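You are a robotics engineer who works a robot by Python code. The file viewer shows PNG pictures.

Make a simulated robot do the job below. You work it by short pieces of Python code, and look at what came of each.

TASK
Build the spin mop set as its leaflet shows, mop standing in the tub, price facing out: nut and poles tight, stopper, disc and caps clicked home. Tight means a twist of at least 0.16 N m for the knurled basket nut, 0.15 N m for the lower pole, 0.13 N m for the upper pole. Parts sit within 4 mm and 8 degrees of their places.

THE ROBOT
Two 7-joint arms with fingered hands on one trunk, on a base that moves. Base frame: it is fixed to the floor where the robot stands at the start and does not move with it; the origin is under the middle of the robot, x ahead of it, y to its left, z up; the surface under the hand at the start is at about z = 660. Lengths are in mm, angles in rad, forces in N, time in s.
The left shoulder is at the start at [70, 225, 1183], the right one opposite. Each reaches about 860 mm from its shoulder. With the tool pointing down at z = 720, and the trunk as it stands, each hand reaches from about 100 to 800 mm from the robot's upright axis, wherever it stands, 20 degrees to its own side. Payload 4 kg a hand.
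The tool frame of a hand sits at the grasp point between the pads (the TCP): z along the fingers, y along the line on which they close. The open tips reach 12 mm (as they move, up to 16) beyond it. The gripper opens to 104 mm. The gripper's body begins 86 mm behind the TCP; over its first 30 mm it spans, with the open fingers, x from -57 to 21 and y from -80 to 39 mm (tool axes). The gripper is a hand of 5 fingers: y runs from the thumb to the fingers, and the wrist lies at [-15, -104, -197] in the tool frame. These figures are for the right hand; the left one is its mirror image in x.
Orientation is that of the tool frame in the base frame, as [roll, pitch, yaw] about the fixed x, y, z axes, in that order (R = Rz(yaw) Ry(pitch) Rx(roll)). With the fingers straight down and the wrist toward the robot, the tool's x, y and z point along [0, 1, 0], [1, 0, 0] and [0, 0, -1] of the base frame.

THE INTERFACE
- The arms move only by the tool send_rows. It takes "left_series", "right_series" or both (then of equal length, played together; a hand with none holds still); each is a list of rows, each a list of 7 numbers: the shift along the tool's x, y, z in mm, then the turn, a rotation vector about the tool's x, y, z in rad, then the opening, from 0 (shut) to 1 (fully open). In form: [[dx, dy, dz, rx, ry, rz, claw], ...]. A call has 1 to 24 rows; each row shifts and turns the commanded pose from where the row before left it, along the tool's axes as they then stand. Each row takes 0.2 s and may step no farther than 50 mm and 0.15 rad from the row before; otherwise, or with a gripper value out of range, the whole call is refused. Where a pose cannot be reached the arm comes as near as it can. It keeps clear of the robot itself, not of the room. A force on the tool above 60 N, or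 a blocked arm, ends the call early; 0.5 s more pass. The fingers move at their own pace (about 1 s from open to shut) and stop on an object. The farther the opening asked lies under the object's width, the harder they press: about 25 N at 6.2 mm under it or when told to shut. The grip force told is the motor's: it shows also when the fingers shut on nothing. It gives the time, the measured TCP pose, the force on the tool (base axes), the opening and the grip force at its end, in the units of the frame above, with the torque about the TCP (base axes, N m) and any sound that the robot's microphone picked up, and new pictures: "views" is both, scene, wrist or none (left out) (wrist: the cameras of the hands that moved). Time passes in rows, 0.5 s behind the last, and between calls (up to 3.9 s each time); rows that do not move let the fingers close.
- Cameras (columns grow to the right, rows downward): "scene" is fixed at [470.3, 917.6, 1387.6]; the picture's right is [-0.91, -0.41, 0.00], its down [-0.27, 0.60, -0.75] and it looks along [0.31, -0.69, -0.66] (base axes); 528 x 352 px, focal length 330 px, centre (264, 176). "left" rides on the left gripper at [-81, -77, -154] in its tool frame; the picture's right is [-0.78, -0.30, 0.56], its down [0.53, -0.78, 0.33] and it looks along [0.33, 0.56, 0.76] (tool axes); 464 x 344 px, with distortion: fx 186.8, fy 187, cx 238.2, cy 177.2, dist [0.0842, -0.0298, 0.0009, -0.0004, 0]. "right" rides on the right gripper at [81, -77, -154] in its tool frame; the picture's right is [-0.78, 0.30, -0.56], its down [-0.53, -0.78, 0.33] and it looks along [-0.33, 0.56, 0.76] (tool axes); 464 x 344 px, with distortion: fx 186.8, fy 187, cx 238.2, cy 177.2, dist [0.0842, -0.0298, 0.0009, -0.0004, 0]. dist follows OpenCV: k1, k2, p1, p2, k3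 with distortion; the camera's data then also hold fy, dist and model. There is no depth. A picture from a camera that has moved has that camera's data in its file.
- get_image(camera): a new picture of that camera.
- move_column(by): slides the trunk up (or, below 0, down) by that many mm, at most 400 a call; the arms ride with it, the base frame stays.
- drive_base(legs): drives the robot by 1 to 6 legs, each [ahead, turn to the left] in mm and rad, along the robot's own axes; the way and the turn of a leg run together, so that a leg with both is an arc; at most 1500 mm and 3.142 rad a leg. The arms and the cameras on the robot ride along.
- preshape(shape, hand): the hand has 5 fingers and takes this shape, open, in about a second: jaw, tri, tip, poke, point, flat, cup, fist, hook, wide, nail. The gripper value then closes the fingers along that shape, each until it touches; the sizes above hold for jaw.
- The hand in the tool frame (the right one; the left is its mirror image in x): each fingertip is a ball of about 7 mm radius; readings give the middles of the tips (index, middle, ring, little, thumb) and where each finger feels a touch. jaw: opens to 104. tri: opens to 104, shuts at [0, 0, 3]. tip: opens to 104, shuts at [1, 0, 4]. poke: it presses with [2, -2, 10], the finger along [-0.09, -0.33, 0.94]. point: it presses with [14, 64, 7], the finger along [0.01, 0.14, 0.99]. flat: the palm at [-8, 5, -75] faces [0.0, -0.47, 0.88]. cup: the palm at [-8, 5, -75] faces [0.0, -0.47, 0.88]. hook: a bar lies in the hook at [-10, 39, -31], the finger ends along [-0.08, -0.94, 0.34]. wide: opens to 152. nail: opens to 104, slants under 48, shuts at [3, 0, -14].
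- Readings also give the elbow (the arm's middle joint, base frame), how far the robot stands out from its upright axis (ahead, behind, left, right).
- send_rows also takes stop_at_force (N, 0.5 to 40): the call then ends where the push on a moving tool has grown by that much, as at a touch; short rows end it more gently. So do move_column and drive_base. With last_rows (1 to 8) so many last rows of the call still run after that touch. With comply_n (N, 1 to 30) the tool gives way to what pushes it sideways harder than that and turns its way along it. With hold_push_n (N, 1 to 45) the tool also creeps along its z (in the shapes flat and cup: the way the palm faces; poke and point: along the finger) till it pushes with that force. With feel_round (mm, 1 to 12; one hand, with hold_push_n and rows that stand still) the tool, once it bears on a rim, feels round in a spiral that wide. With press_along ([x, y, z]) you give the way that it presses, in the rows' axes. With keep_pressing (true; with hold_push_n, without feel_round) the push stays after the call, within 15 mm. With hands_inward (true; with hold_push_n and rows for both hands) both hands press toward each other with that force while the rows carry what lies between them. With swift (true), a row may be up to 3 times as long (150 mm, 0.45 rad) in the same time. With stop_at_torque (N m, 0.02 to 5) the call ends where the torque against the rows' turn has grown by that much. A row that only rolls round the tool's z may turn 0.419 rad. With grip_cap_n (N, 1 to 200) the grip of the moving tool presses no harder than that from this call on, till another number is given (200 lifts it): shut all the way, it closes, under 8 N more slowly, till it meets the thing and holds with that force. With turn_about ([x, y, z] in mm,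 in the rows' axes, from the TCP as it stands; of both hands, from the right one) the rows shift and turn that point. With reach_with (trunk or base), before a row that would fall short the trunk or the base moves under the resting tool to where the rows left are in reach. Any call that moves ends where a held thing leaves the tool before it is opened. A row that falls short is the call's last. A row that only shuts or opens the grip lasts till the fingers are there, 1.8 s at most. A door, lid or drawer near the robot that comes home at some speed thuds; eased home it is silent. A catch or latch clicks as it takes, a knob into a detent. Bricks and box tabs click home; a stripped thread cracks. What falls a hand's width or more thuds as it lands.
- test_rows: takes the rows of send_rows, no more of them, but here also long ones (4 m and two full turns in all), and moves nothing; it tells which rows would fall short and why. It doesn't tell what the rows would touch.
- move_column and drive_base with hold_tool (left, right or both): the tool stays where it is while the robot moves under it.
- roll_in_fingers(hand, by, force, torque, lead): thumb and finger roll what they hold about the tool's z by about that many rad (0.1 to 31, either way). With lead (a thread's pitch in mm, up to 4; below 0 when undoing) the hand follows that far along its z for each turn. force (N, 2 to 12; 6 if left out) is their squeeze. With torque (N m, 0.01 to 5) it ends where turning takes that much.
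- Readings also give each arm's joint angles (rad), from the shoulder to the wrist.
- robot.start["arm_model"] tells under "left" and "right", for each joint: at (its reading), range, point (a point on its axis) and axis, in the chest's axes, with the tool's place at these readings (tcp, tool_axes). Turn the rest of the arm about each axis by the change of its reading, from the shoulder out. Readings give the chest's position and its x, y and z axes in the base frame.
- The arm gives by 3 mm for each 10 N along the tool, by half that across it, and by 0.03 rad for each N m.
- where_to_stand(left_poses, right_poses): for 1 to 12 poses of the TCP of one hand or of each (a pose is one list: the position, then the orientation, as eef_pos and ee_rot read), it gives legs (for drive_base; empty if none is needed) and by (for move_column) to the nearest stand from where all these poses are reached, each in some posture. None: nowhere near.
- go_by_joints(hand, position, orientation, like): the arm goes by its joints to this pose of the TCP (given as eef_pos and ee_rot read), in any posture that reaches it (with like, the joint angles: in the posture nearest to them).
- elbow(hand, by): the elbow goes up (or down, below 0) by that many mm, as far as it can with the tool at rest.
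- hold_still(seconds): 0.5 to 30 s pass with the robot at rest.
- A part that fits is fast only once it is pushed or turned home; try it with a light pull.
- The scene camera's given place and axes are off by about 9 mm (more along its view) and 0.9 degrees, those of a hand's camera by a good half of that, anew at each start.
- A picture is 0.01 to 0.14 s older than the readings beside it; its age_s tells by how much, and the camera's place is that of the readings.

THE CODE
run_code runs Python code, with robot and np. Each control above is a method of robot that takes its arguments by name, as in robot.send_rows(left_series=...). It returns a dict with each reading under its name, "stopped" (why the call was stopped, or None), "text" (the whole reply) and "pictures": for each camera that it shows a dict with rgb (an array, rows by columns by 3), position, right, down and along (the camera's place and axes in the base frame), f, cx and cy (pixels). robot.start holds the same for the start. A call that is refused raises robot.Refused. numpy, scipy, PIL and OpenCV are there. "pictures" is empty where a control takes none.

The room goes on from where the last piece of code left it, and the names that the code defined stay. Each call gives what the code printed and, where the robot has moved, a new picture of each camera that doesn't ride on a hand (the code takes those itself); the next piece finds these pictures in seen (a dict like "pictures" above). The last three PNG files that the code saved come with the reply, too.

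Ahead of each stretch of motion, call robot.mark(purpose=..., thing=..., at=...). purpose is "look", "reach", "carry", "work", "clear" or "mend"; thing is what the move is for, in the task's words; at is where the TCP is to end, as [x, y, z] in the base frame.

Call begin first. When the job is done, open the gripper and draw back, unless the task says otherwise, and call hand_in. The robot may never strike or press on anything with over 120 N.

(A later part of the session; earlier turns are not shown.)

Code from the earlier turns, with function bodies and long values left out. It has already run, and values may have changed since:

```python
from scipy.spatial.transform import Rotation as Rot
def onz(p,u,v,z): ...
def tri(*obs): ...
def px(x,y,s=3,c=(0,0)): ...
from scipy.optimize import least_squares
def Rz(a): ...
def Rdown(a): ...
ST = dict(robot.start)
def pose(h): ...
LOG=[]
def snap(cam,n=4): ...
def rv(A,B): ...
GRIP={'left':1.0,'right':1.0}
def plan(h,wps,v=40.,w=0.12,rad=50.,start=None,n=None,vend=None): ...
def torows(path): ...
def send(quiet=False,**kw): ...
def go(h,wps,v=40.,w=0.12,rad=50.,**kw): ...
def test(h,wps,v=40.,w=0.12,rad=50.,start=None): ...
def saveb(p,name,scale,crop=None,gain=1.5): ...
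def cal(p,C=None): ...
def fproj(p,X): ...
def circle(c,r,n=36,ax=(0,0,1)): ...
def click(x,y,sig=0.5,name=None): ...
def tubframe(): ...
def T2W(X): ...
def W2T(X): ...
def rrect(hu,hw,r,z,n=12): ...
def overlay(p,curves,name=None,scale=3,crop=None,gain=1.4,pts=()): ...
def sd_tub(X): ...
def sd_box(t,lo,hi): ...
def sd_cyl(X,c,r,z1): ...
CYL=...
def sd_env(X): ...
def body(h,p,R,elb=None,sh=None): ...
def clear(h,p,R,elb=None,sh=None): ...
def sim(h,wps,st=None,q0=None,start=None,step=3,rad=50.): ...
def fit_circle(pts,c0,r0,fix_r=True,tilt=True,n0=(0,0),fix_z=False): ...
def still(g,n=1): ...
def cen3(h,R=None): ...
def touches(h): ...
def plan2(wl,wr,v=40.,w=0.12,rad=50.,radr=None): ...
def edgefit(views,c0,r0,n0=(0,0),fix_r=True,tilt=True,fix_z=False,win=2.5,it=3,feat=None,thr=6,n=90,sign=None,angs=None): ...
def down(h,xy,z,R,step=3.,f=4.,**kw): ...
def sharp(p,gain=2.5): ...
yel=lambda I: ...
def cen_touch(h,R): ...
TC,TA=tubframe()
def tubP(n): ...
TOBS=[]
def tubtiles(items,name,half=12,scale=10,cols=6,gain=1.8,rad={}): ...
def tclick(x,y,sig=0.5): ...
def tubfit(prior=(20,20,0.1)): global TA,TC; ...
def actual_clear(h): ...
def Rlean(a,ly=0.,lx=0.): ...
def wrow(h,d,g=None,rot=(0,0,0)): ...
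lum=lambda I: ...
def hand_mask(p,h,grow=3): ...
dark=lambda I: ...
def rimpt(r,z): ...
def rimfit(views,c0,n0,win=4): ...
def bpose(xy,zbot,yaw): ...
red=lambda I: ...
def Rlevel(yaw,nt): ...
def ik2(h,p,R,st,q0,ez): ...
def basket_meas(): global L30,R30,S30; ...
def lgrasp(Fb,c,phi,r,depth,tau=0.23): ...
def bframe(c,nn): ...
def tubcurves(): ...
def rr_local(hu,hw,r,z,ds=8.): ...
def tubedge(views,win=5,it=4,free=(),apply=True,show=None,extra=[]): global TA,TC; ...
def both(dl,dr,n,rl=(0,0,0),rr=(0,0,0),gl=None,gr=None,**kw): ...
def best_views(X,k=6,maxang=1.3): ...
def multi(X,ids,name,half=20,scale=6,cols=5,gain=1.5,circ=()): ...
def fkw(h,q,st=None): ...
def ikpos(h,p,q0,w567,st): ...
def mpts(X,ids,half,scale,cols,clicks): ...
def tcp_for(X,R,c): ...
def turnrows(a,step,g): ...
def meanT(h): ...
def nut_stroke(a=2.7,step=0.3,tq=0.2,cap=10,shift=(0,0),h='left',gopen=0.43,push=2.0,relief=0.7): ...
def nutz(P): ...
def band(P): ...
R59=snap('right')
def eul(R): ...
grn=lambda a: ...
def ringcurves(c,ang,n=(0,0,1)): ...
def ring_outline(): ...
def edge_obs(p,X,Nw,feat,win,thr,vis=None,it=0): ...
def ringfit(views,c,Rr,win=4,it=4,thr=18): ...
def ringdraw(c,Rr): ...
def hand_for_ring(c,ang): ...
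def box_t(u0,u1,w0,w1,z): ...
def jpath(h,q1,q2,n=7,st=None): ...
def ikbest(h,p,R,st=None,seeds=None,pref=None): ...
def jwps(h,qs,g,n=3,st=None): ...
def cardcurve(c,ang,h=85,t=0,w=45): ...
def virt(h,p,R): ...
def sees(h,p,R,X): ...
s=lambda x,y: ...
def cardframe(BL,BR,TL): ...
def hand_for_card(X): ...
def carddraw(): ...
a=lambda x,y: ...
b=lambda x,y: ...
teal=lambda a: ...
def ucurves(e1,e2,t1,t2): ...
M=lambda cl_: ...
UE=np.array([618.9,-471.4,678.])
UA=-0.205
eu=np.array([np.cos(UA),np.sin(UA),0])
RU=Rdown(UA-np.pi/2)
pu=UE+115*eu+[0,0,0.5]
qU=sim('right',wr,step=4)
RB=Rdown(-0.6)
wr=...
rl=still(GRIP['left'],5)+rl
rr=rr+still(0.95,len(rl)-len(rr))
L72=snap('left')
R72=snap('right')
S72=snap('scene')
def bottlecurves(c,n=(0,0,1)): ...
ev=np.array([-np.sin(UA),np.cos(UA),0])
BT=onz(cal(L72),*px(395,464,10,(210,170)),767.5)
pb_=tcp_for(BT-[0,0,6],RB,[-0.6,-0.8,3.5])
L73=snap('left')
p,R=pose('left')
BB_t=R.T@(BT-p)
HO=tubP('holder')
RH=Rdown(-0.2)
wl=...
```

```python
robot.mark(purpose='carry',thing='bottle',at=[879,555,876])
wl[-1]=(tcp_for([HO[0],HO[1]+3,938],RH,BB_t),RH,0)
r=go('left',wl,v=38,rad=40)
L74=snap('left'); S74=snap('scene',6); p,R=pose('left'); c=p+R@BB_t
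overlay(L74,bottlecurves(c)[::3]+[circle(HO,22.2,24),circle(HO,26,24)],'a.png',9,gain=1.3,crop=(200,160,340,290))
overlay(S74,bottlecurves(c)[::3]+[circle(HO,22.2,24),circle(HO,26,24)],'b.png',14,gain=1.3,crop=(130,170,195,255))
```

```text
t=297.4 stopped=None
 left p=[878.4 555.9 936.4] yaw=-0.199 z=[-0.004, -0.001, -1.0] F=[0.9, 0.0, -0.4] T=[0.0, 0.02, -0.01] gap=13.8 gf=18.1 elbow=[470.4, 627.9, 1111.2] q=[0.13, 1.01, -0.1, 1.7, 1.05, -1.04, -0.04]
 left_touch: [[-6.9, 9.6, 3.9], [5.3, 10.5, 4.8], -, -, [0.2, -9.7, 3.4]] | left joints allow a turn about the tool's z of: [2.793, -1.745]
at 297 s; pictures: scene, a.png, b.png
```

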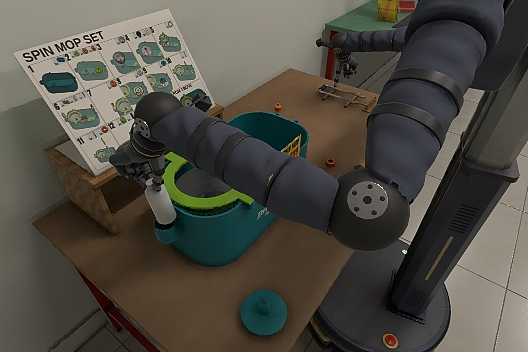

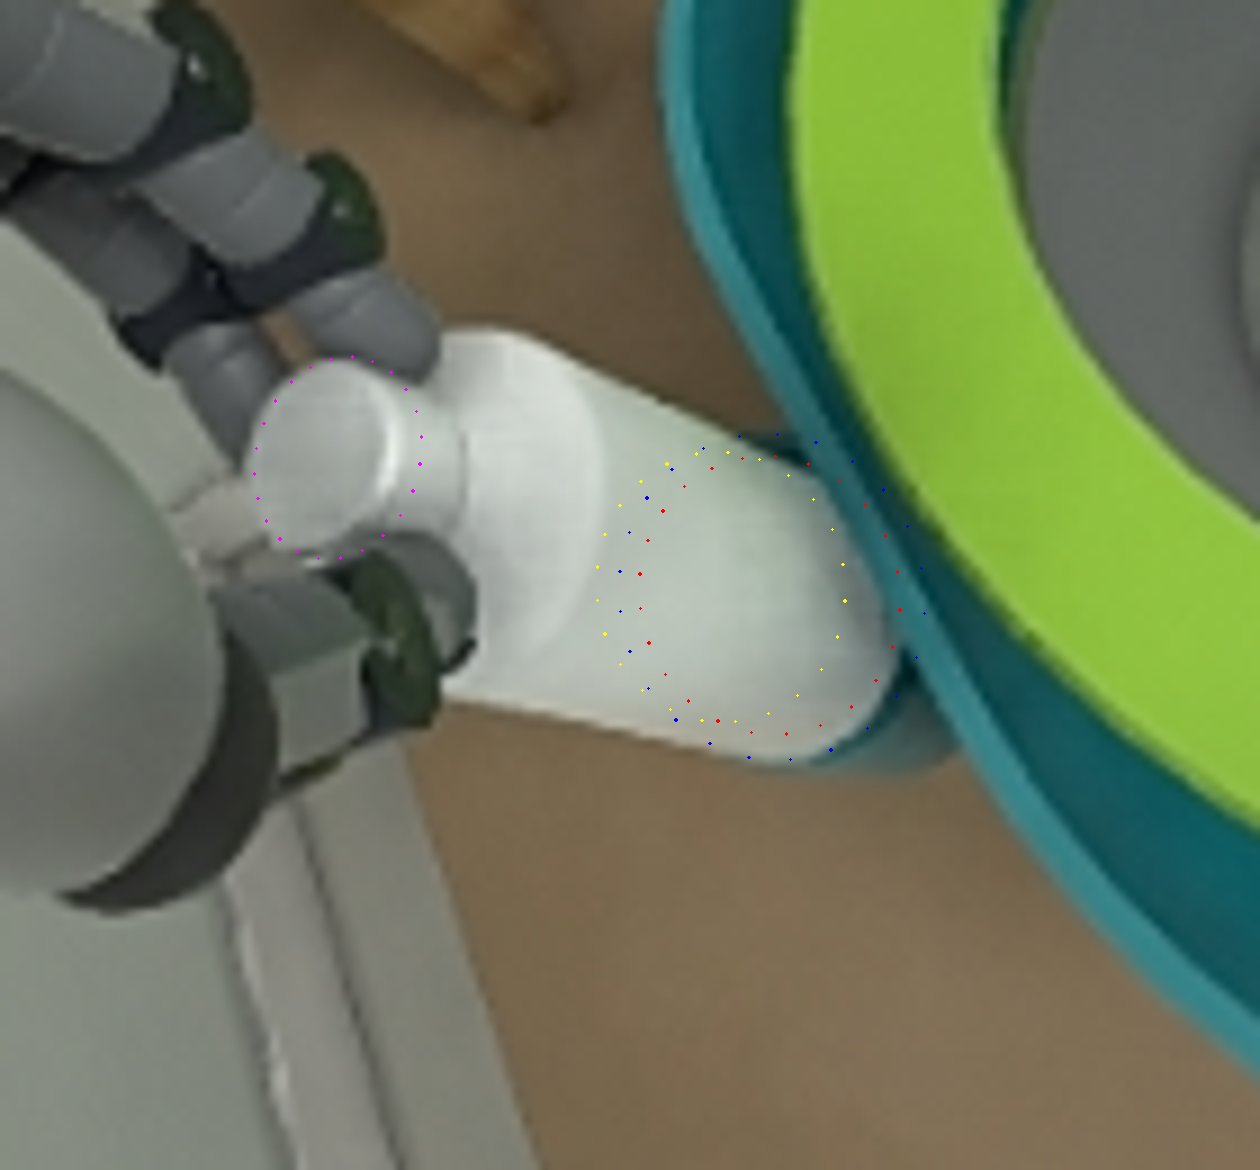

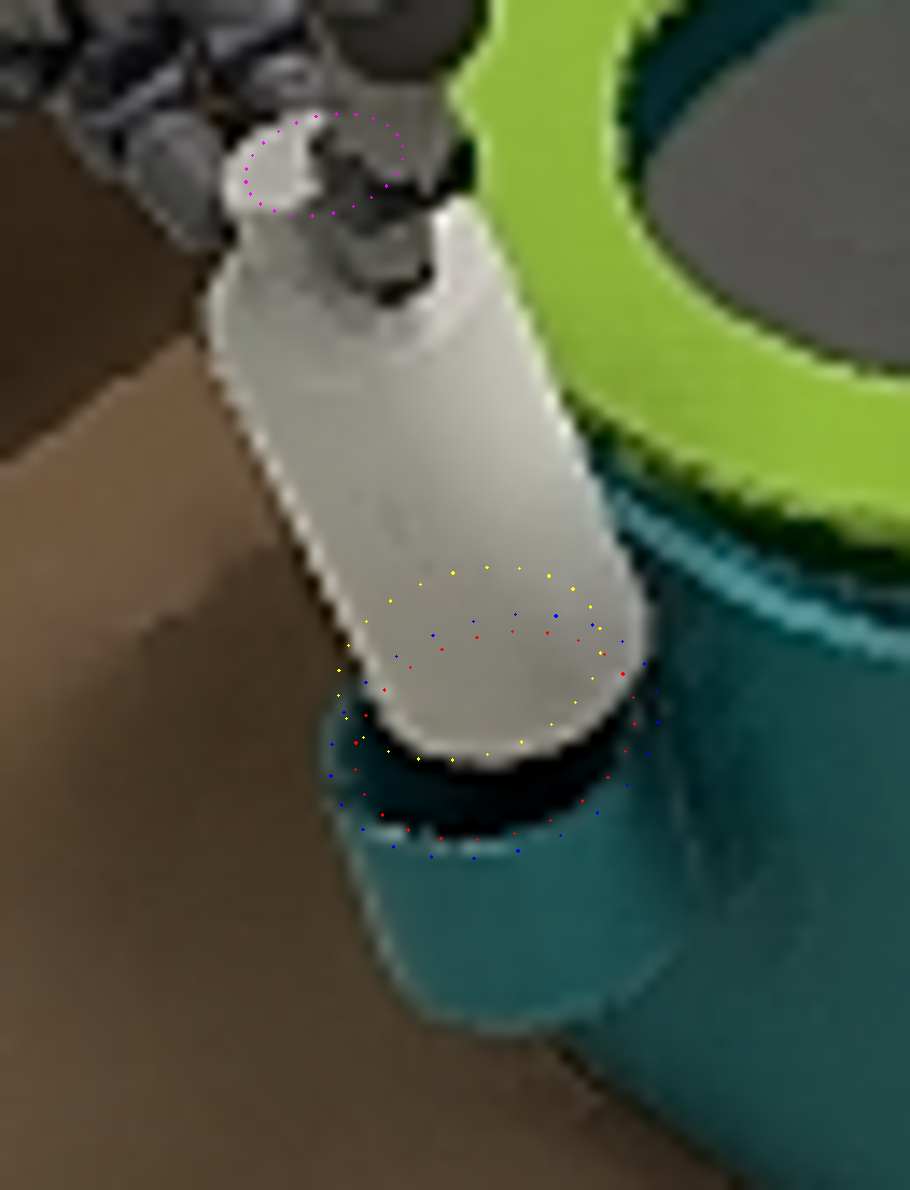

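```python
bl=np.array([px(x,y,9,(200,160)) for x,y in [(770,456),(815,480),(897,655),(880,705),(845,742),(800,762),(760,762)]])
bs=np.array([px(x,y,14,(130,170)) for x,y in [(385,710),(420,750),(480,764),(550,748),(610,710),(645,655),(645,600)]])
cb=fit_circle([(L74,bl),(S74,bs)],c-[5,3,107],20.5,tilt=False,fix_r=False); print(cb)
cb=fit_circle([(L74,bl),(S74,bs)],c-[5,3,107],21,tilt=False,fix_r=True); print(cb)
tl=np.array([px(x,y,9,(200,160)) for x,y in [(247,480),(258,415),(295,372),(340,358),(385,375),(405,430),(398,490),(370,535),(310,566),(265,540)]])
ts=np.array([px(x,y,14,(130,170)) for x,y in [(225,180),(245,135),(300,110),(235,208)]])
ct=fit_circle([(L74,tl),(S74,ts)],c,11,tilt=False,fix_r=True); print(ct)
ax=ct[0]-cb[0]; print(ax,np.linalg.norm(ax),HO)
hs=np.array([px(x,y,14,(130,170)) for x,y in [(322,750),(345,815),(400,848),(470,858),(345,695)]])
print(fit_circle([(S74,hs)],HO,26,tilt=False,fix_z=True)); tubedge([L74],apply=False); tubedge([S74],apply=False,win=2)
```

```text
(array([869.32, 551.88, 834.15]), array([0., 0., 1.]), np.float64(22.353722612595654), np.float64(0.7519805669272079))
(array([868.62, 551.35, 832.52]), array([0., 0., 1.]), 21, np.float64(1.8262959012588507))
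(array([877.7 , 556.32, 938.56]), array([0., 0., 1.]), 11, np.float64(0.9003786649077072))
[  9.08   4.97 106.04] 106.53938352803634 [877.09 553.6  812.69]
(array([878.58, 553.68, 812.69]), array([0., 0., 1.]), 26, np.float64(0.1932779903089651))
tubedge [823.88 300.84  -0.2  121.   228.    86.   849.5 ] d [-1.5 -1.   0.1] n 58 med 0.06 shaft [845.8 408.8 760.9]
tubedge [826.47 301.97  -0.2  121.   228.    86.   849.5 ] d [1.1 0.1 2.9] n 27 med 0.05 shaft [848.1 410.  760.9]
at 297 s; pictures: none, as the robot has not moved
```

```python
def align(a,b):
    a=np.array(a,float)/np.linalg.norm(a); b=np.array(b,float)/np.linalg.norm(b); v=np.cross(a,b); s=np.linalg.norm(v)
    return Rot.from_rotvec(v/s*np.arctan2(s,a@b)).as_matrix() if s>1e-9 else np.eye(3)
foot=np.array([868.9,551.6,832.8]); ax=ct[0]-foot; p,R=pose('left')
BF_t=R.T@(foot-p); BA_t=R.T@ax/np.linalg.norm(ax)
R2=align(ax,[0,0,1])@R; tgt=np.array([877.3,553.7,819.5])
r=go('left',[(tcp_for(tgt+[0,1,9],R2,BF_t),R2,0),(tcp_for(tgt,R2,BF_t),R2,0)],v=5,w=0.035,rad=3)
L75=snap('left'); S75=snap('scene',6); p,R=pose('left'); f=p+R@BF_t
cur=[circle(f+106.5*R@BA_t,11,24),circle(f,21.3,24),circle(HO,22.2,24),circle(HO,26,24)]
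overlay(L75,cur,'a.png',9,gain=1.3,crop=(200,160,340,290))
overlay(S75,cur,'b.png',14,gain=1.3,crop=(130,170,195,255))
```

```text
t=298.8 stopped=None
 left p=[878.4 554.1 923.4] yaw=-0.200 z=[0.079, 0.045, -0.996] F=[0.1, -0.8, -0.2] T=[-0.01, 0.01, 0.02] gap=13.8 gf=17.7 elbow=[455.3, 618.6, 1095.3] q=[0.03, 0.98, -0.06, 1.75, 0.94, -0.94, -0.03]
 left_touch: [[-6.5, 10.4, 4.3], [5.8, 10.1, 5.8], -, -, [0.6, -10.0, 2.9]] | left joints allow a turn about the tool's z of: [2.967, -4.014]
at 299 s; pictures: scene, a.png, b.png
```

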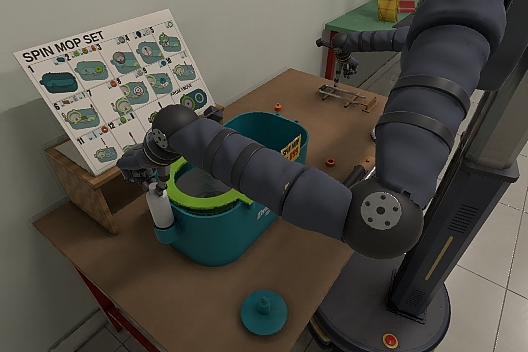

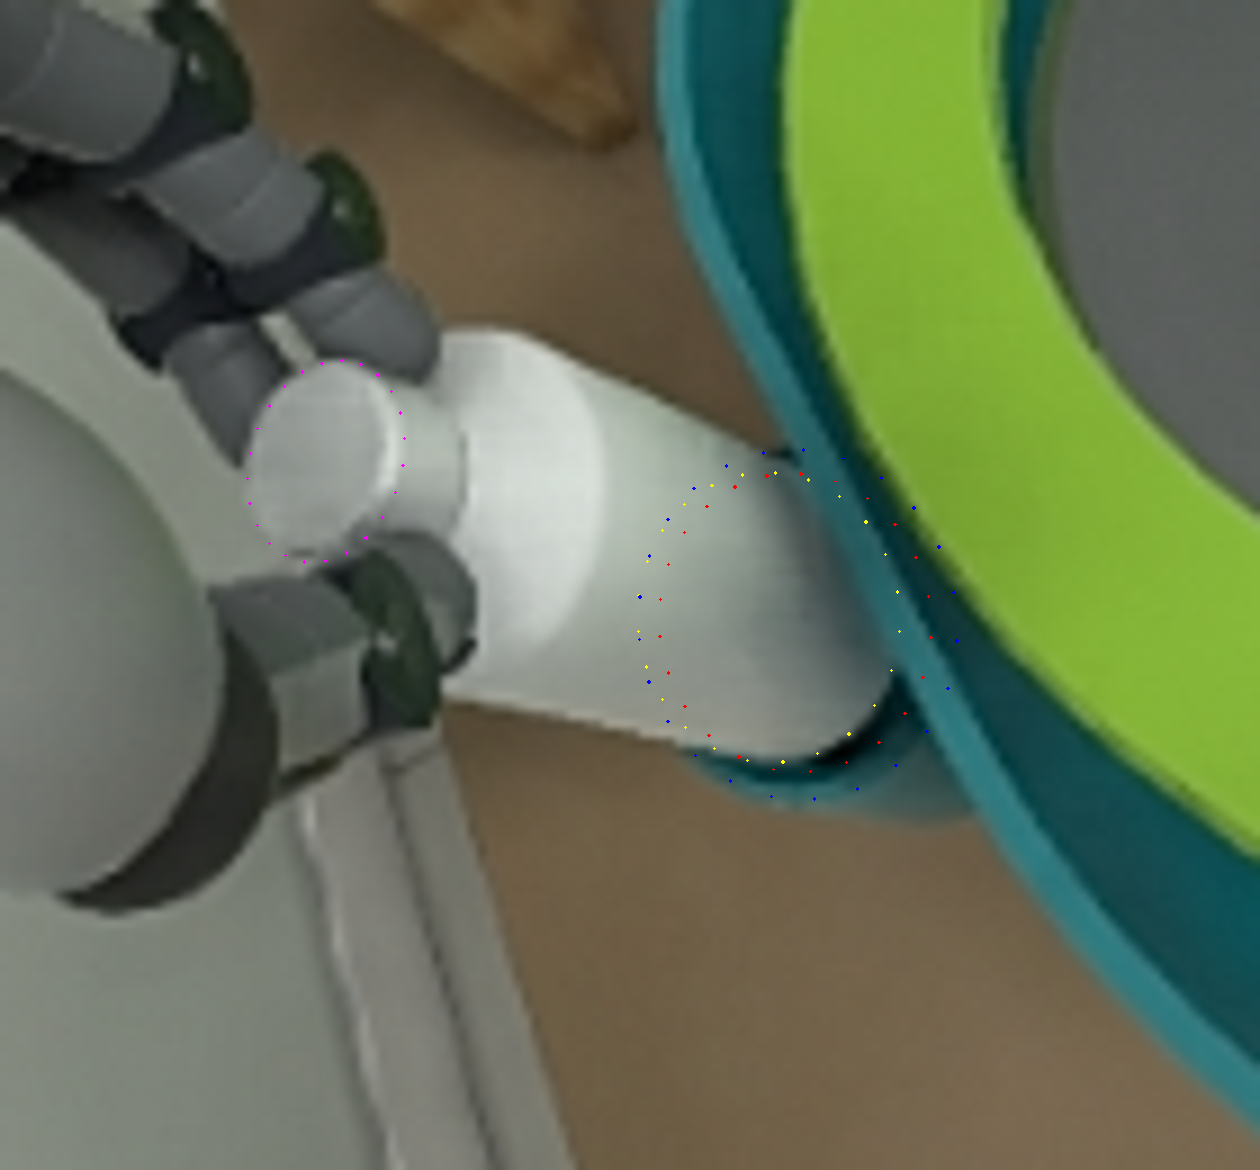

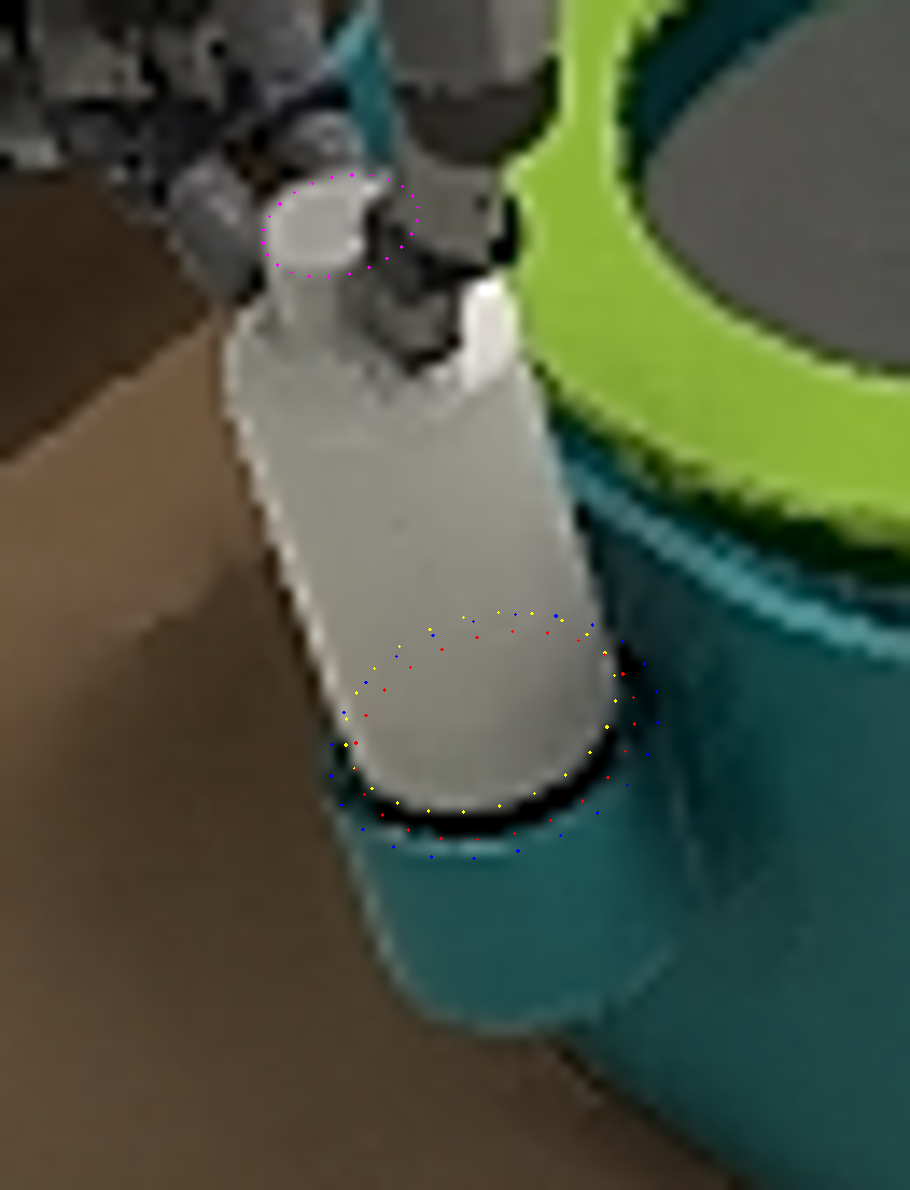

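```python
rows=[wrow('left',[0,0,-2])]*6+[wrow('left',[0,0,-4.5])]*10
r=send(left=rows,stop_at_force=3.2)
L76=snap('left'); S76=snap('scene',6); p,R=pose('left'); f=p+R@BF_t; print(f)
cur=[circle(f+106.5*R@BA_t,11,24),circle(HO,22.2,24)]
overlay(S76,cur,'b.png',12,gain=1.3,crop=(130,170,195,255)); tubedge([S76],apply=False,win=2)
```

```text
t=302.3 stopped=stopped in row 15 (left hand): the force on the tool changed by as much as was asked; the commanded pose now lies on the row's line, as far along as the tool got
 left p=[877.3 554.1 879.1] yaw=-0.201 z=[0.078, 0.044, -0.996] F=[-0.4, 0.1, 0.2] T=[-0.01, 0.02, 0.0] gap=14.1 gf=18.1 elbow=[457.1, 605.7, 1080.6] q=[0.02, 0.92, -0.1, 1.67, 0.9, -0.86, -0.08]
 left_touch: [[-6.6, 10.1, 4.0], [5.5, 8.9, 4.3], -, -, [-0.2, -9.5, 3.3]] | left joints allow a turn about the tool's z of: [2.793, -4.014] | stopped in row 15 (left hand): the force on the tool changed by as much as was asked; the commanded pose now lies on the row's line, as far along as the tool got
[876.3  554.56 774.98]
tubedge [826.49 301.98  -0.2  121.   228.    86.   849.5 ] d [1.1 0.1 2.2] n 28 med 0.05 shaft [848.2 410.  760.9]
at 302 s; pictures: scene, b.png
```

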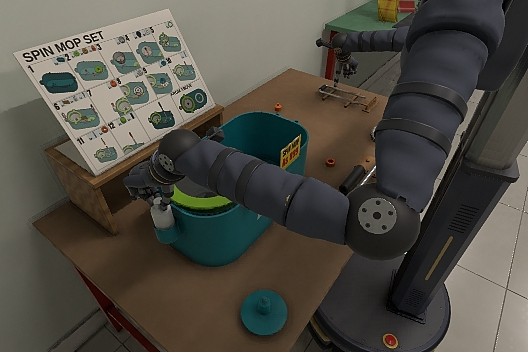

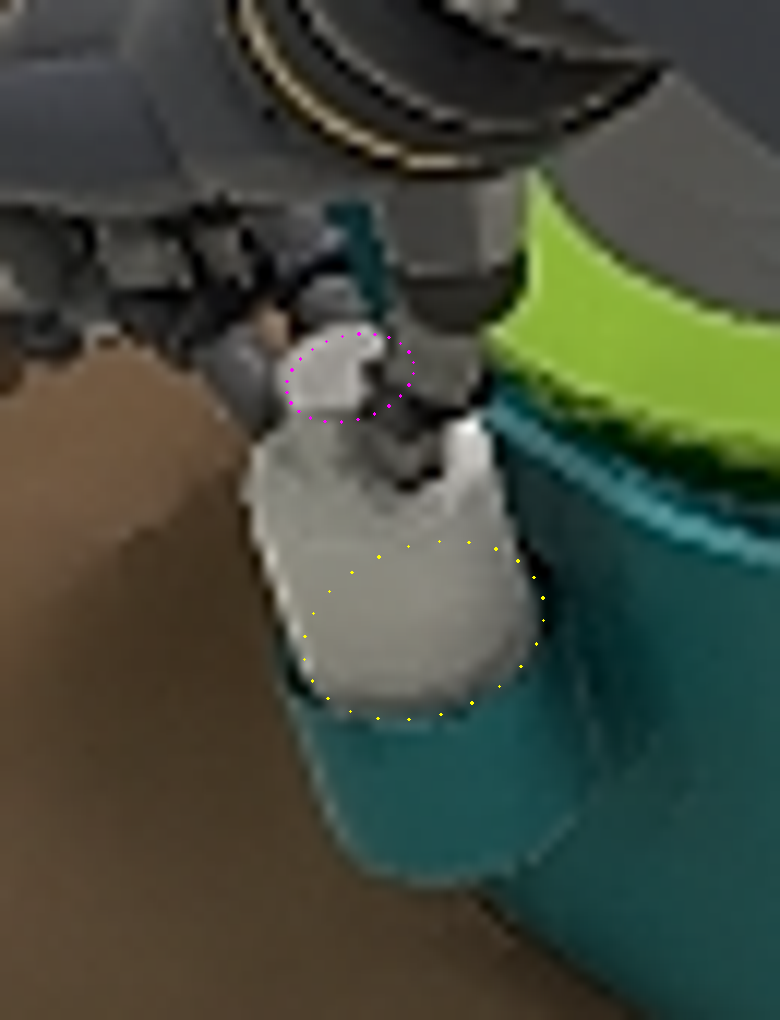

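```python
saveb(R72,'a.png',7,gain=1.3,crop=(120,150,290,300))
RHs=np.column_stack([[0,0,1.],Rz(TA)@[1,0,0],Rz(TA)@[0,1,0]]); print(np.linalg.det(RHs))
SKc=(tubP('sock1')+tubP('sock2'))/2; print(tubP('sock1'),tubP('sock2'))
ph_=SKc+[0,0,115+25]
def slerpR(A,B,t): return A@Rot.from_rotvec(t*Rot.from_matrix(A.T@B).as_rotvec()).as_matrix()
print(Rot.from_matrix(RU.T@RHs).magnitude())
w2=[(pu+[0,0,70],RU,0),([790,-430,860],slerpR(RU,RHs,0.25),0),([830,-220,960],slerpR(RU,RHs,0.65),0),(ph_+[0,-70,15],RHs,0),(ph_,RHs,0),(ph_-[0,0,80],RHs,0)]
sim('right',w2,start=(pu,RU),q0=qU,step=4)
print(sees('right',ph_,RHs,[tubP('sock1'),tubP('sock2'),tubP('sock1')+[0,0,25],tubP('sock2')+[0,0,25]]))
pL=np.array([850,200,1000.]); RL=Rdown(-1.45)
print(sees('left',pL,RL,[tubP('sock1'),tubP('sock2'),tubP('sock1')+[0,0,25],tubP('sock2')+[0,0,200]]))
p,R=pose('left'); wl=[(p+[0,0,45],R,0.35),([870,420,980],Rdown(-0.8),0.4),(pL,RL,0.4)]
sim('left',wl,step=4)
```

```text
1.0
[744.27  73.04 844.71] [811.9   58.99 845.7 ]
2.0969259780322824
[ 731. -495.  678.] e=0 [ 0.11  0.61 -0.07  0.96 -0.02 -1.17  1.75] elb [ 479. -292. 1016.] [(48, 'palm', 'table'), (68, 'palm', 'cstand')]
[ 756. -468.  794.] e=0 [-0.13  0.74  0.13  1.51  0.22 -1.35  1.64] elb [ 418. -327. 1041.] [(159, 'palm', 'cstand'), (160, 'palm', 'table')]
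[ 798. -387.  880.] e=0 [-0.31  0.73  0.35  1.82  0.56 -1.19  1.47] elb [ 376. -329. 1048.] [(230, 'palm', 'table'), (236, 'palm', 'cstand')]
[ 821. -267.  938.] e=0 [-0.39  0.64  0.38  2.01  0.85 -0.93  1.28] elb [ 349. -305. 1034.] [(265, 'palm', 'table'), (298, 'palm', 'cstand')]
[ 809. -135.  976.] e=0 [-0.44  0.53  0.24  2.09  1.25 -0.61  0.86] elb [ 327. -273. 1019.] [(248, 'palm', 'bottle'), (261, 'palm', 'tub')]
[779.  12. 995.] e=0 [-0.39  0.24  0.03  2.04  1.68 -0.63  0.15] elb [ 326. -182.  979.] [(146, 'palm', 'tub'), (183, 'palm', 'bottle')]
[778.  66. 905.] e=0 [-0.35  0.03 -0.02  1.74  1.81 -0.72 -0.28] elb [ 335. -114.  966.] [(49, 'palm', 'tub'), (83, 'palm', 'bottle')]
(array([ 672.,  -68., 1066.]), [((326, 297), 'ok'), ((326, 238), 'NO'), ((311, 289), 'ok'), ((314, 229), 'NO')])
(array([ 760.,  267., 1153.]), [((321, 137), 'ok'), ((283, 150), 'ok'), ((318, 129), 'ok'), ((214, 70), 'ok')])
[877. 554. 879.] e=0 [ 0.03  0.92 -0.11  1.67  0.9  -0.86 -0.08] elb [ 454.  608. 1081.] [(63, 'palm', 'ring'), (68, 'palm', 'tub')]
[874. 490. 951.] e=0 [ 0.18  0.99 -0.17  1.81  1.12 -1.07 -0.23] elb [ 481.  621. 1105.] [(125, 'palm', 'ring'), (135, 'palm', 'tub')]
[865. 363. 985.] e=0 [ 0.48  0.83 -0.39  1.85  1.26 -1.33 -0.45] elb [ 551.  586. 1089.] [(158, 'palm', 'ring'), (181, 'palm', 'tub')]
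[851. 211. 999.] e=0 [ 0.72  0.52 -0.65  1.79  1.26 -1.49 -0.59] elb [ 633.  501. 1073.] [(176, 'palm', 'card'), (180, 'palm', 'leaf')]
[ 850.  200. 1000.] e=0 [ 0.73  0.49 -0.67  1.78  1.26 -1.5  -0.6 ] elb [ 638.  493. 1073.] [(179, 'palm', 'card'), (180, 'palm', 'leaf')]
at 302 s; pictures: a.png
```

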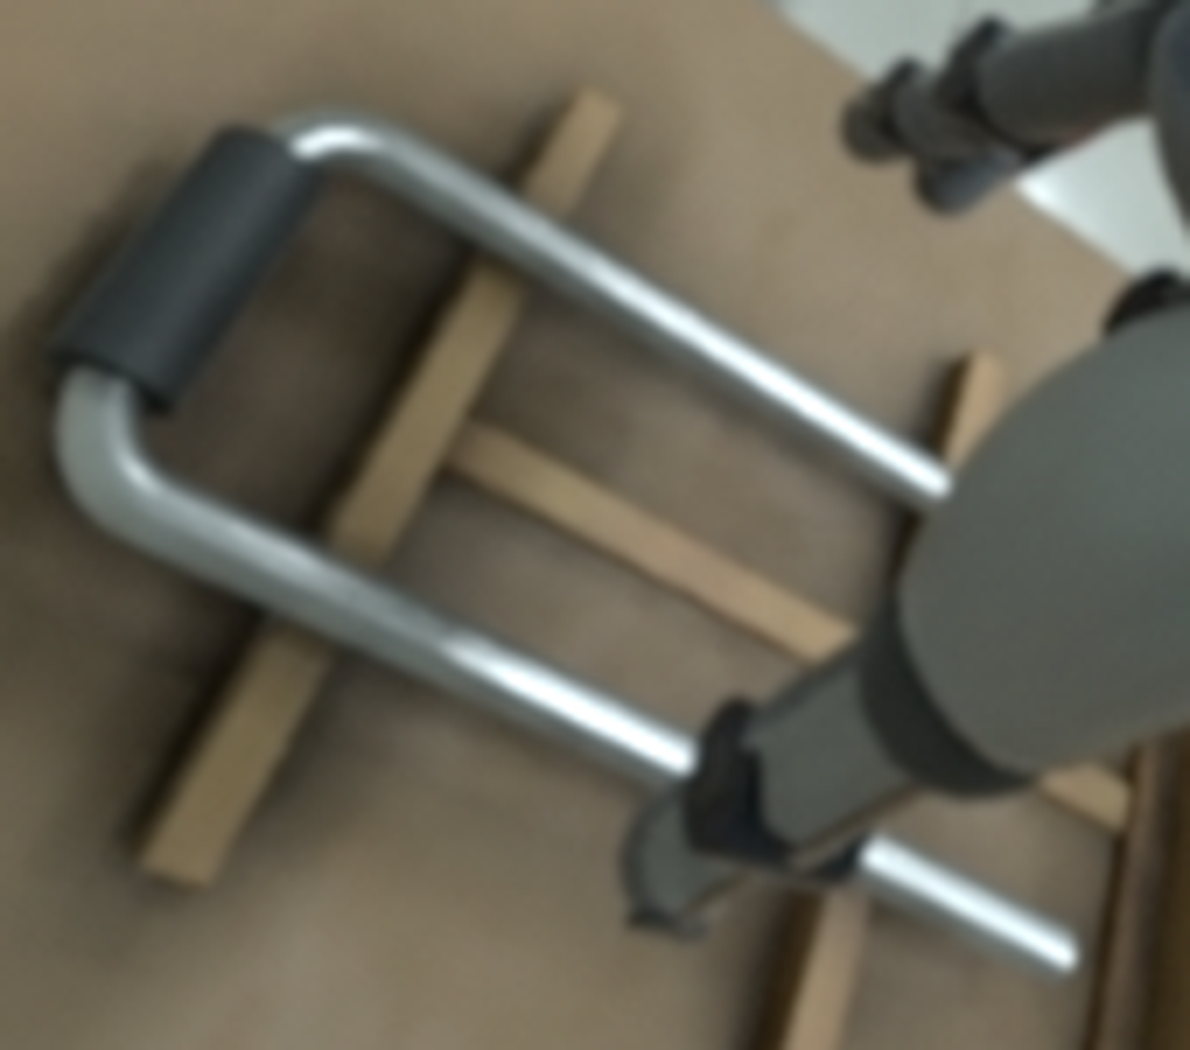

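```python
def linedist(q,A,B,m):
    uv=fproj(q,np.linspace(A,B,40)); d=uv[1:]-uv[:-1]; t=np.clip(((m-uv[:-1])*d).sum(1)/(d*d).sum(1),0,1); e=m-uv[:-1]-t[:,None]*d; k=np.linalg.norm(e,axis=1).argmin()
    return (d[k,0]*e[k,1]-d[k,1]*e[k,0])/np.linalg.norm(d[k])
c72=lambda x,y:(cal(R72),*px(x,y,7,(120,150)))
near=[c72(220,545),c72(420,640),c72(660,755),c72(900,870)]+M([(240,108),(130,315),(690,112),(600,328),(170,794),(300,740),(640,820),(790,710),(1110,814),(1260,745)])
far=[c72(440,175),c72(640,300),c72(920,478)]+M([(325,165),(240,395),(817,150),(750,390),(175,726),(310,661),(660,745),(780,645),(1140,724),(1260,657)])
endn=[c72(1072,958)]+M([(97,374),(574,390),(337,726),(812,696)]); endf=M([(214,460),(737,443)])
def f(x):
    e=np.array([np.cos(x[3]),np.sin(x[3]),0]); v=np.array([-e[1],e[0],0])*x[4]/2; o=[]
    for obs,en,s_ in ((near,endn,1),(far,endf,-1)):
        A=x[:3]+s_*v
        o+=[linedist(q,A-10*e,A+210*e,np.array([u,w])) for q,u,w in obs]
        for q,u,w in en: o+=list(0.5*(fproj(q,A)[0]-[u,w]))
    return np.array(o)
s_=least_squares(f,np.r_[UE,UA,69.5],loss='soft_l1',f_scale=0.5); print(s_.x,np.abs(s_.fun).mean())
UE=s_.x[:3]; UA=s_.x[3]; eu=np.array([np.cos(UA),np.sin(UA),0]); print(W2T(UE))
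```

```text
[ 618.42 -470.5   677.85   -0.2    71.14] 0.3758474263283953
[ -48.92 -798.12  677.85]
at 302 s; pictures: none, as the robot has not moved
```

```python
RU=Rdown(UA-np.pi/2); pu=UE+115*eu+[0,0,1.2]
robot.mark(purpose='clear',thing='bottle',at=[877,554,925])
r=send(left=[[0,0,0,0,0,0,0.22],[0,0,0,0,0,0,0.33]],quiet=True)
p,R=pose('left'); wl=[(p+[0,0,45],R,0.35),([870,420,980],Rdown(-0.8),0.4),(pL,RL,0.4)]
robot.mark(purpose='reach',thing='U-handle (left hand goes to watch its sockets)',at=pu.round().tolist())
rl,rr=plan2(wl,[(pu+[0,0,20],RU,0.93),(pu,RU,0.90)],rad=35,radr=8)
r=send(left=rl,right=rr)
L77=snap('left'); R77=snap('right'); S77=snap('scene')
ev=np.array([-np.sin(UA),np.cos(UA),0])
overlay(R77,[np.linspace(UE+s_*35.2*ev,UE+s_*35.2*ev+198*eu,30) for s_ in (1,-1)],'a.png',5,gain=1.3,crop=(100,100,360,330))
TOBS.clear(); tubtiles([('sock1',L77),('sock2',L77),('sock2',R59),('sock1',S77),('sock2',S77),('sock2',LOG[5])],'b.png',half=14,scale=14,cols=3,rad={'sock1':[6,11],'sock2':[6,11]})
overlay(S77,bottlecurves(np.array([877.3,553.7,881.5]))[:1],'c.png',10,gain=1.3,crop=(130,170,195,255)); print(pu)
```

```text
t=307.5 stopped=None
 left p=[851.9 199.9 999.9] yaw=-1.450 z=[-0.001, 0.007, -1.0] F=[-0.9, 0.3, -0.6] T=[0.0, -0.02, -0.01] gap=39.9 gf=0.1 elbow=[641.5, 496.2, 1079.9] q=[0.75, 0.5, -0.69, 1.78, 1.27, -1.48, -0.59]
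 right p=[ 730.7 -493.7  679. ] yaw=-1.772 z=[0.001, -0.002, -1.0] F=[0.3, -0.3, 0.4] T=[0.0, 0.03, 0.01] gap=93.9 gf=0.1 elbow=[477.6, -287.9, 1016.9] q=[0.1, 0.61, -0.05, 0.98, -0.04, -1.18, 1.74]
 left joints allow a turn about the tool's z of: [2.618, -1.745] | right joints allow a turn about the tool's z of: [0.698, -1.396]
[ 731.02 -493.87  679.05]
at 308 s; pictures: scene, a.png, b.png, c.png
```

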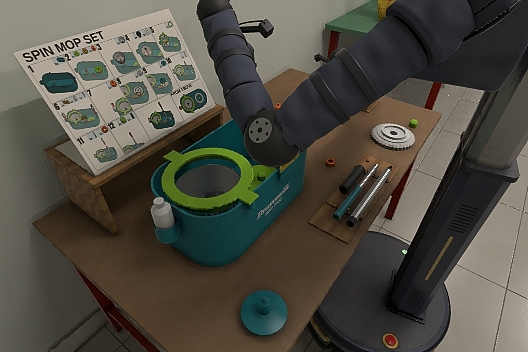

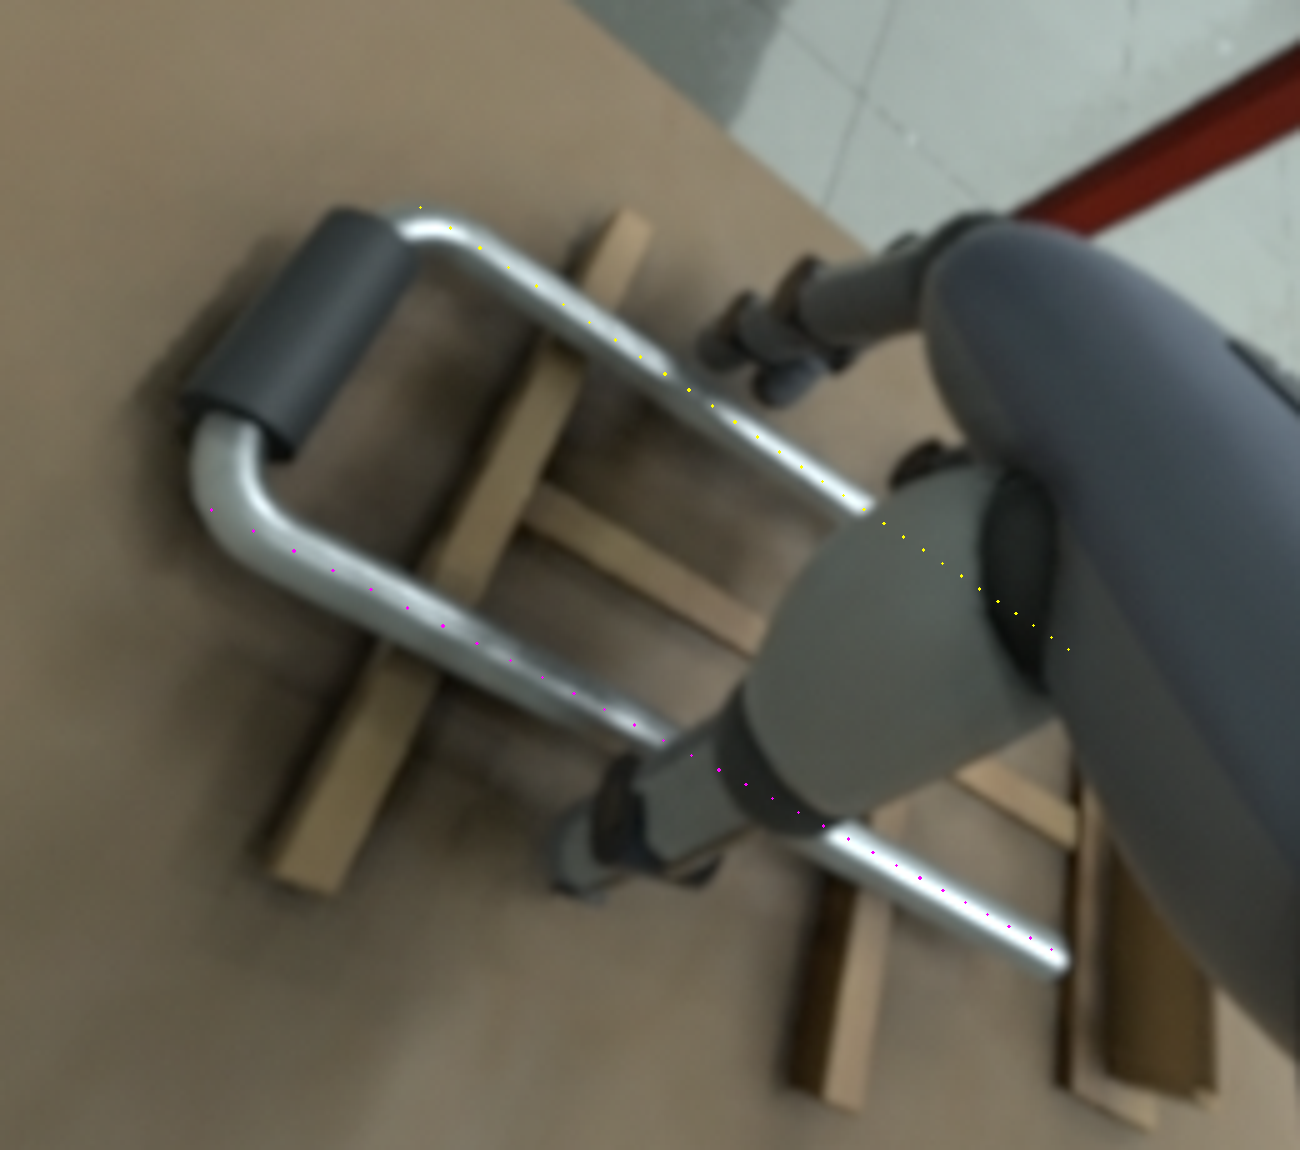

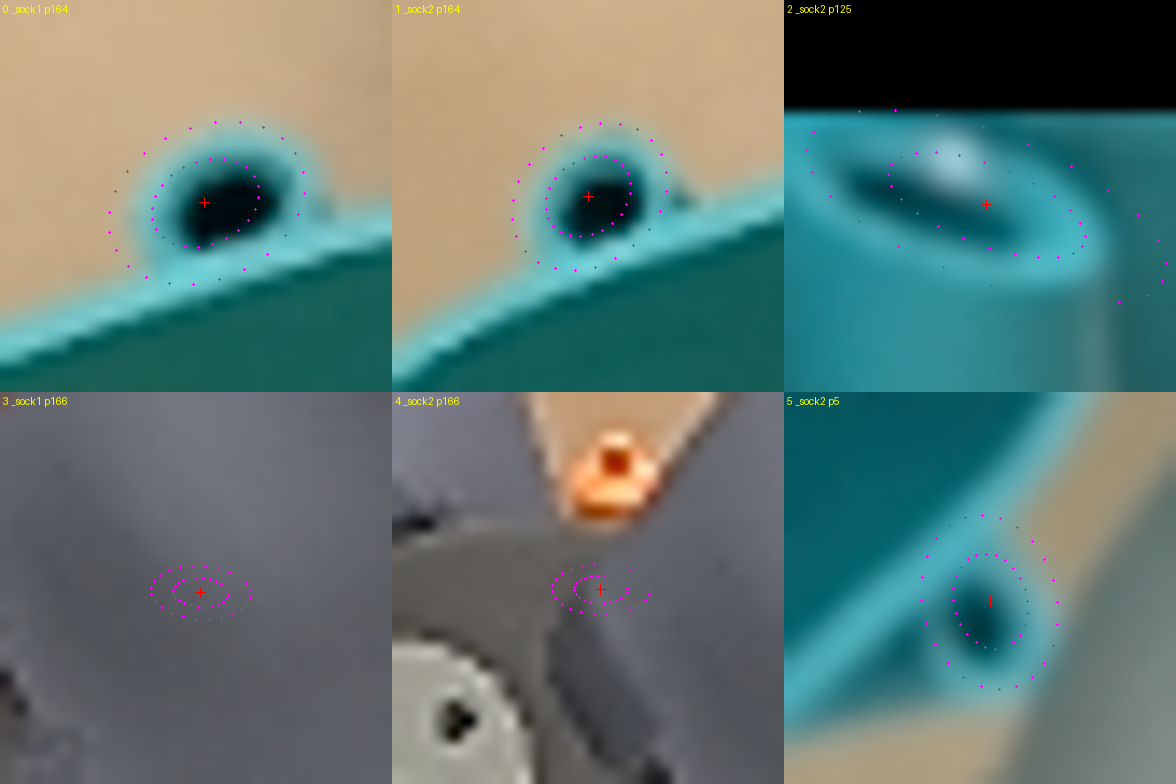

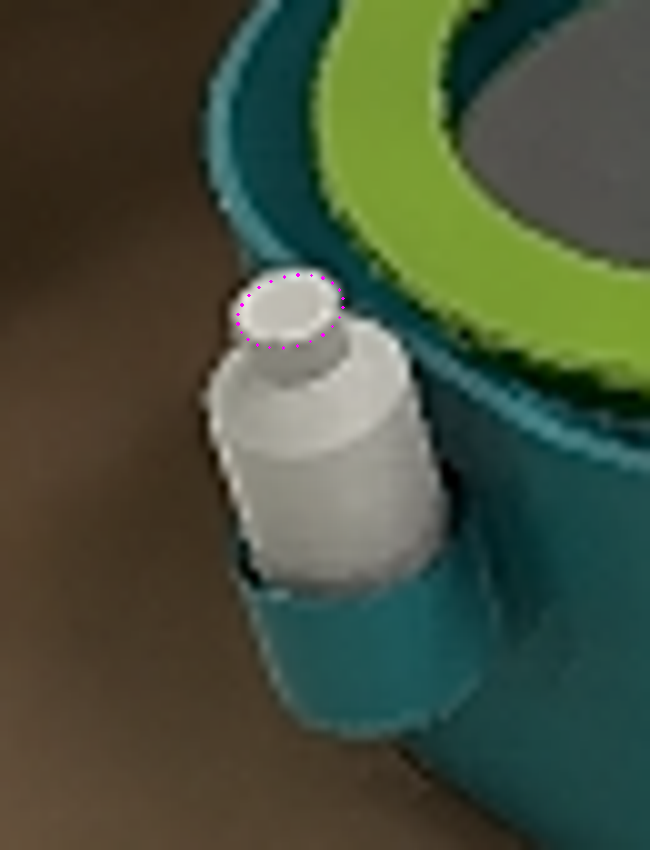

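```python
for xy in [(228,203),(602,200),(945,192)]: tclick(*xy)
for n,P_,u,v,s in TOBS: print(n,[W2T(onz(cal(P_),u,v,z)).round(1) for z in (845,848)])
print(W2T(tri(*[(cal(P_),u,v) for n,P_,u,v,s in TOBS if n=='sock2'])[0]))
r=send(right=[[0,0,0.3,0,0,0,0.82]]+still(0.0,2),grip_cap_n=20); print(ST['right_fingertips'])
robot.mark(purpose='carry',thing='U-handle',at=[777,66,910])
r=send(right=[wrow('right',[0,0,z]) for z in (3,6,10,14,12,5)]+still(0.0,2)); print(ST['right_mean force'])
R78=snap('right'); p,R=pose('right'); UE_t=RU.T@(UE-pu)
def udraw(p,R,E=None,M=np.eye(3)):
    E=UE_t if E is None else E
    return [np.array([p+R@(E+M@[s,y,0]) for s in np.linspace(0,198,30)]) for y in (-35.2,35.2)]
overlay(R78,udraw(p,R),'a.png',5,gain=1.3,crop=(100,100,360,330))
```

```text
sock1 [array([ -36.3, -239.1,  845. ]), array([ -36.5, -237.2,  848. ])]
sock2 [array([  33.6, -239.8,  845. ]), array([  32.7, -238. ,  848. ])]
sock2 [array([  33.1, -238.8,  845. ]), array([  31.5, -243.6,  848. ])]
[  33.16 -239.43  845.47]
t=309.2 stopped=None
 right p=[ 731.  -492.6  678.6] yaw=-1.772 z=[0.001, -0.002, -1.0] F=[0.5, -0.2, -0.3] T=[0.04, -0.01, 0.01] gap=76.8 gf=19.5 elbow=[481.0, -291.2, 1014.3] q=[0.1, 0.6, -0.05, 0.97, -0.04, -1.18, 1.74]
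 right_touch: [[9.0, 40.6, 0.8], [-7.6, 40.1, 1.6], -, -, [0.4, -38.5, 0.5]] | right joints allow a turn about the tool's z of: [0.698, -1.396]
[[7.4, 44.7, 4.7], [-7.8, 43.8, 2.9], [-25.2, -6.7, -62.6], [-35.6, -7.8, -68.0], [-0.3, -43.7, 4.4]]
t=311.0 stopped=None
 right p=[ 731.7 -494.8  728.4] yaw=-1.772 z=[0.001, -0.002, -1.0] F=[-0.1, -0.3, -1.0] T=[-0.03, 0.03, 0.0] gap=76.8 gf=20.1 elbow=[452.7, -303.6, 1020.8] q=[0.01, 0.66, 0.02, 1.2, 0.02, -1.33, 1.7]
 right_touch: [[8.8, 41.7, 1.3], [-7.7, 39.3, 1.9], -, -, [-0.9, -38.8, 0.4]] | right joints allow a turn about the tool's z of: [1.047, -1.396]
[-0.17, 0.06, -0.25]
at 311 s; pictures: scene, a.png
```

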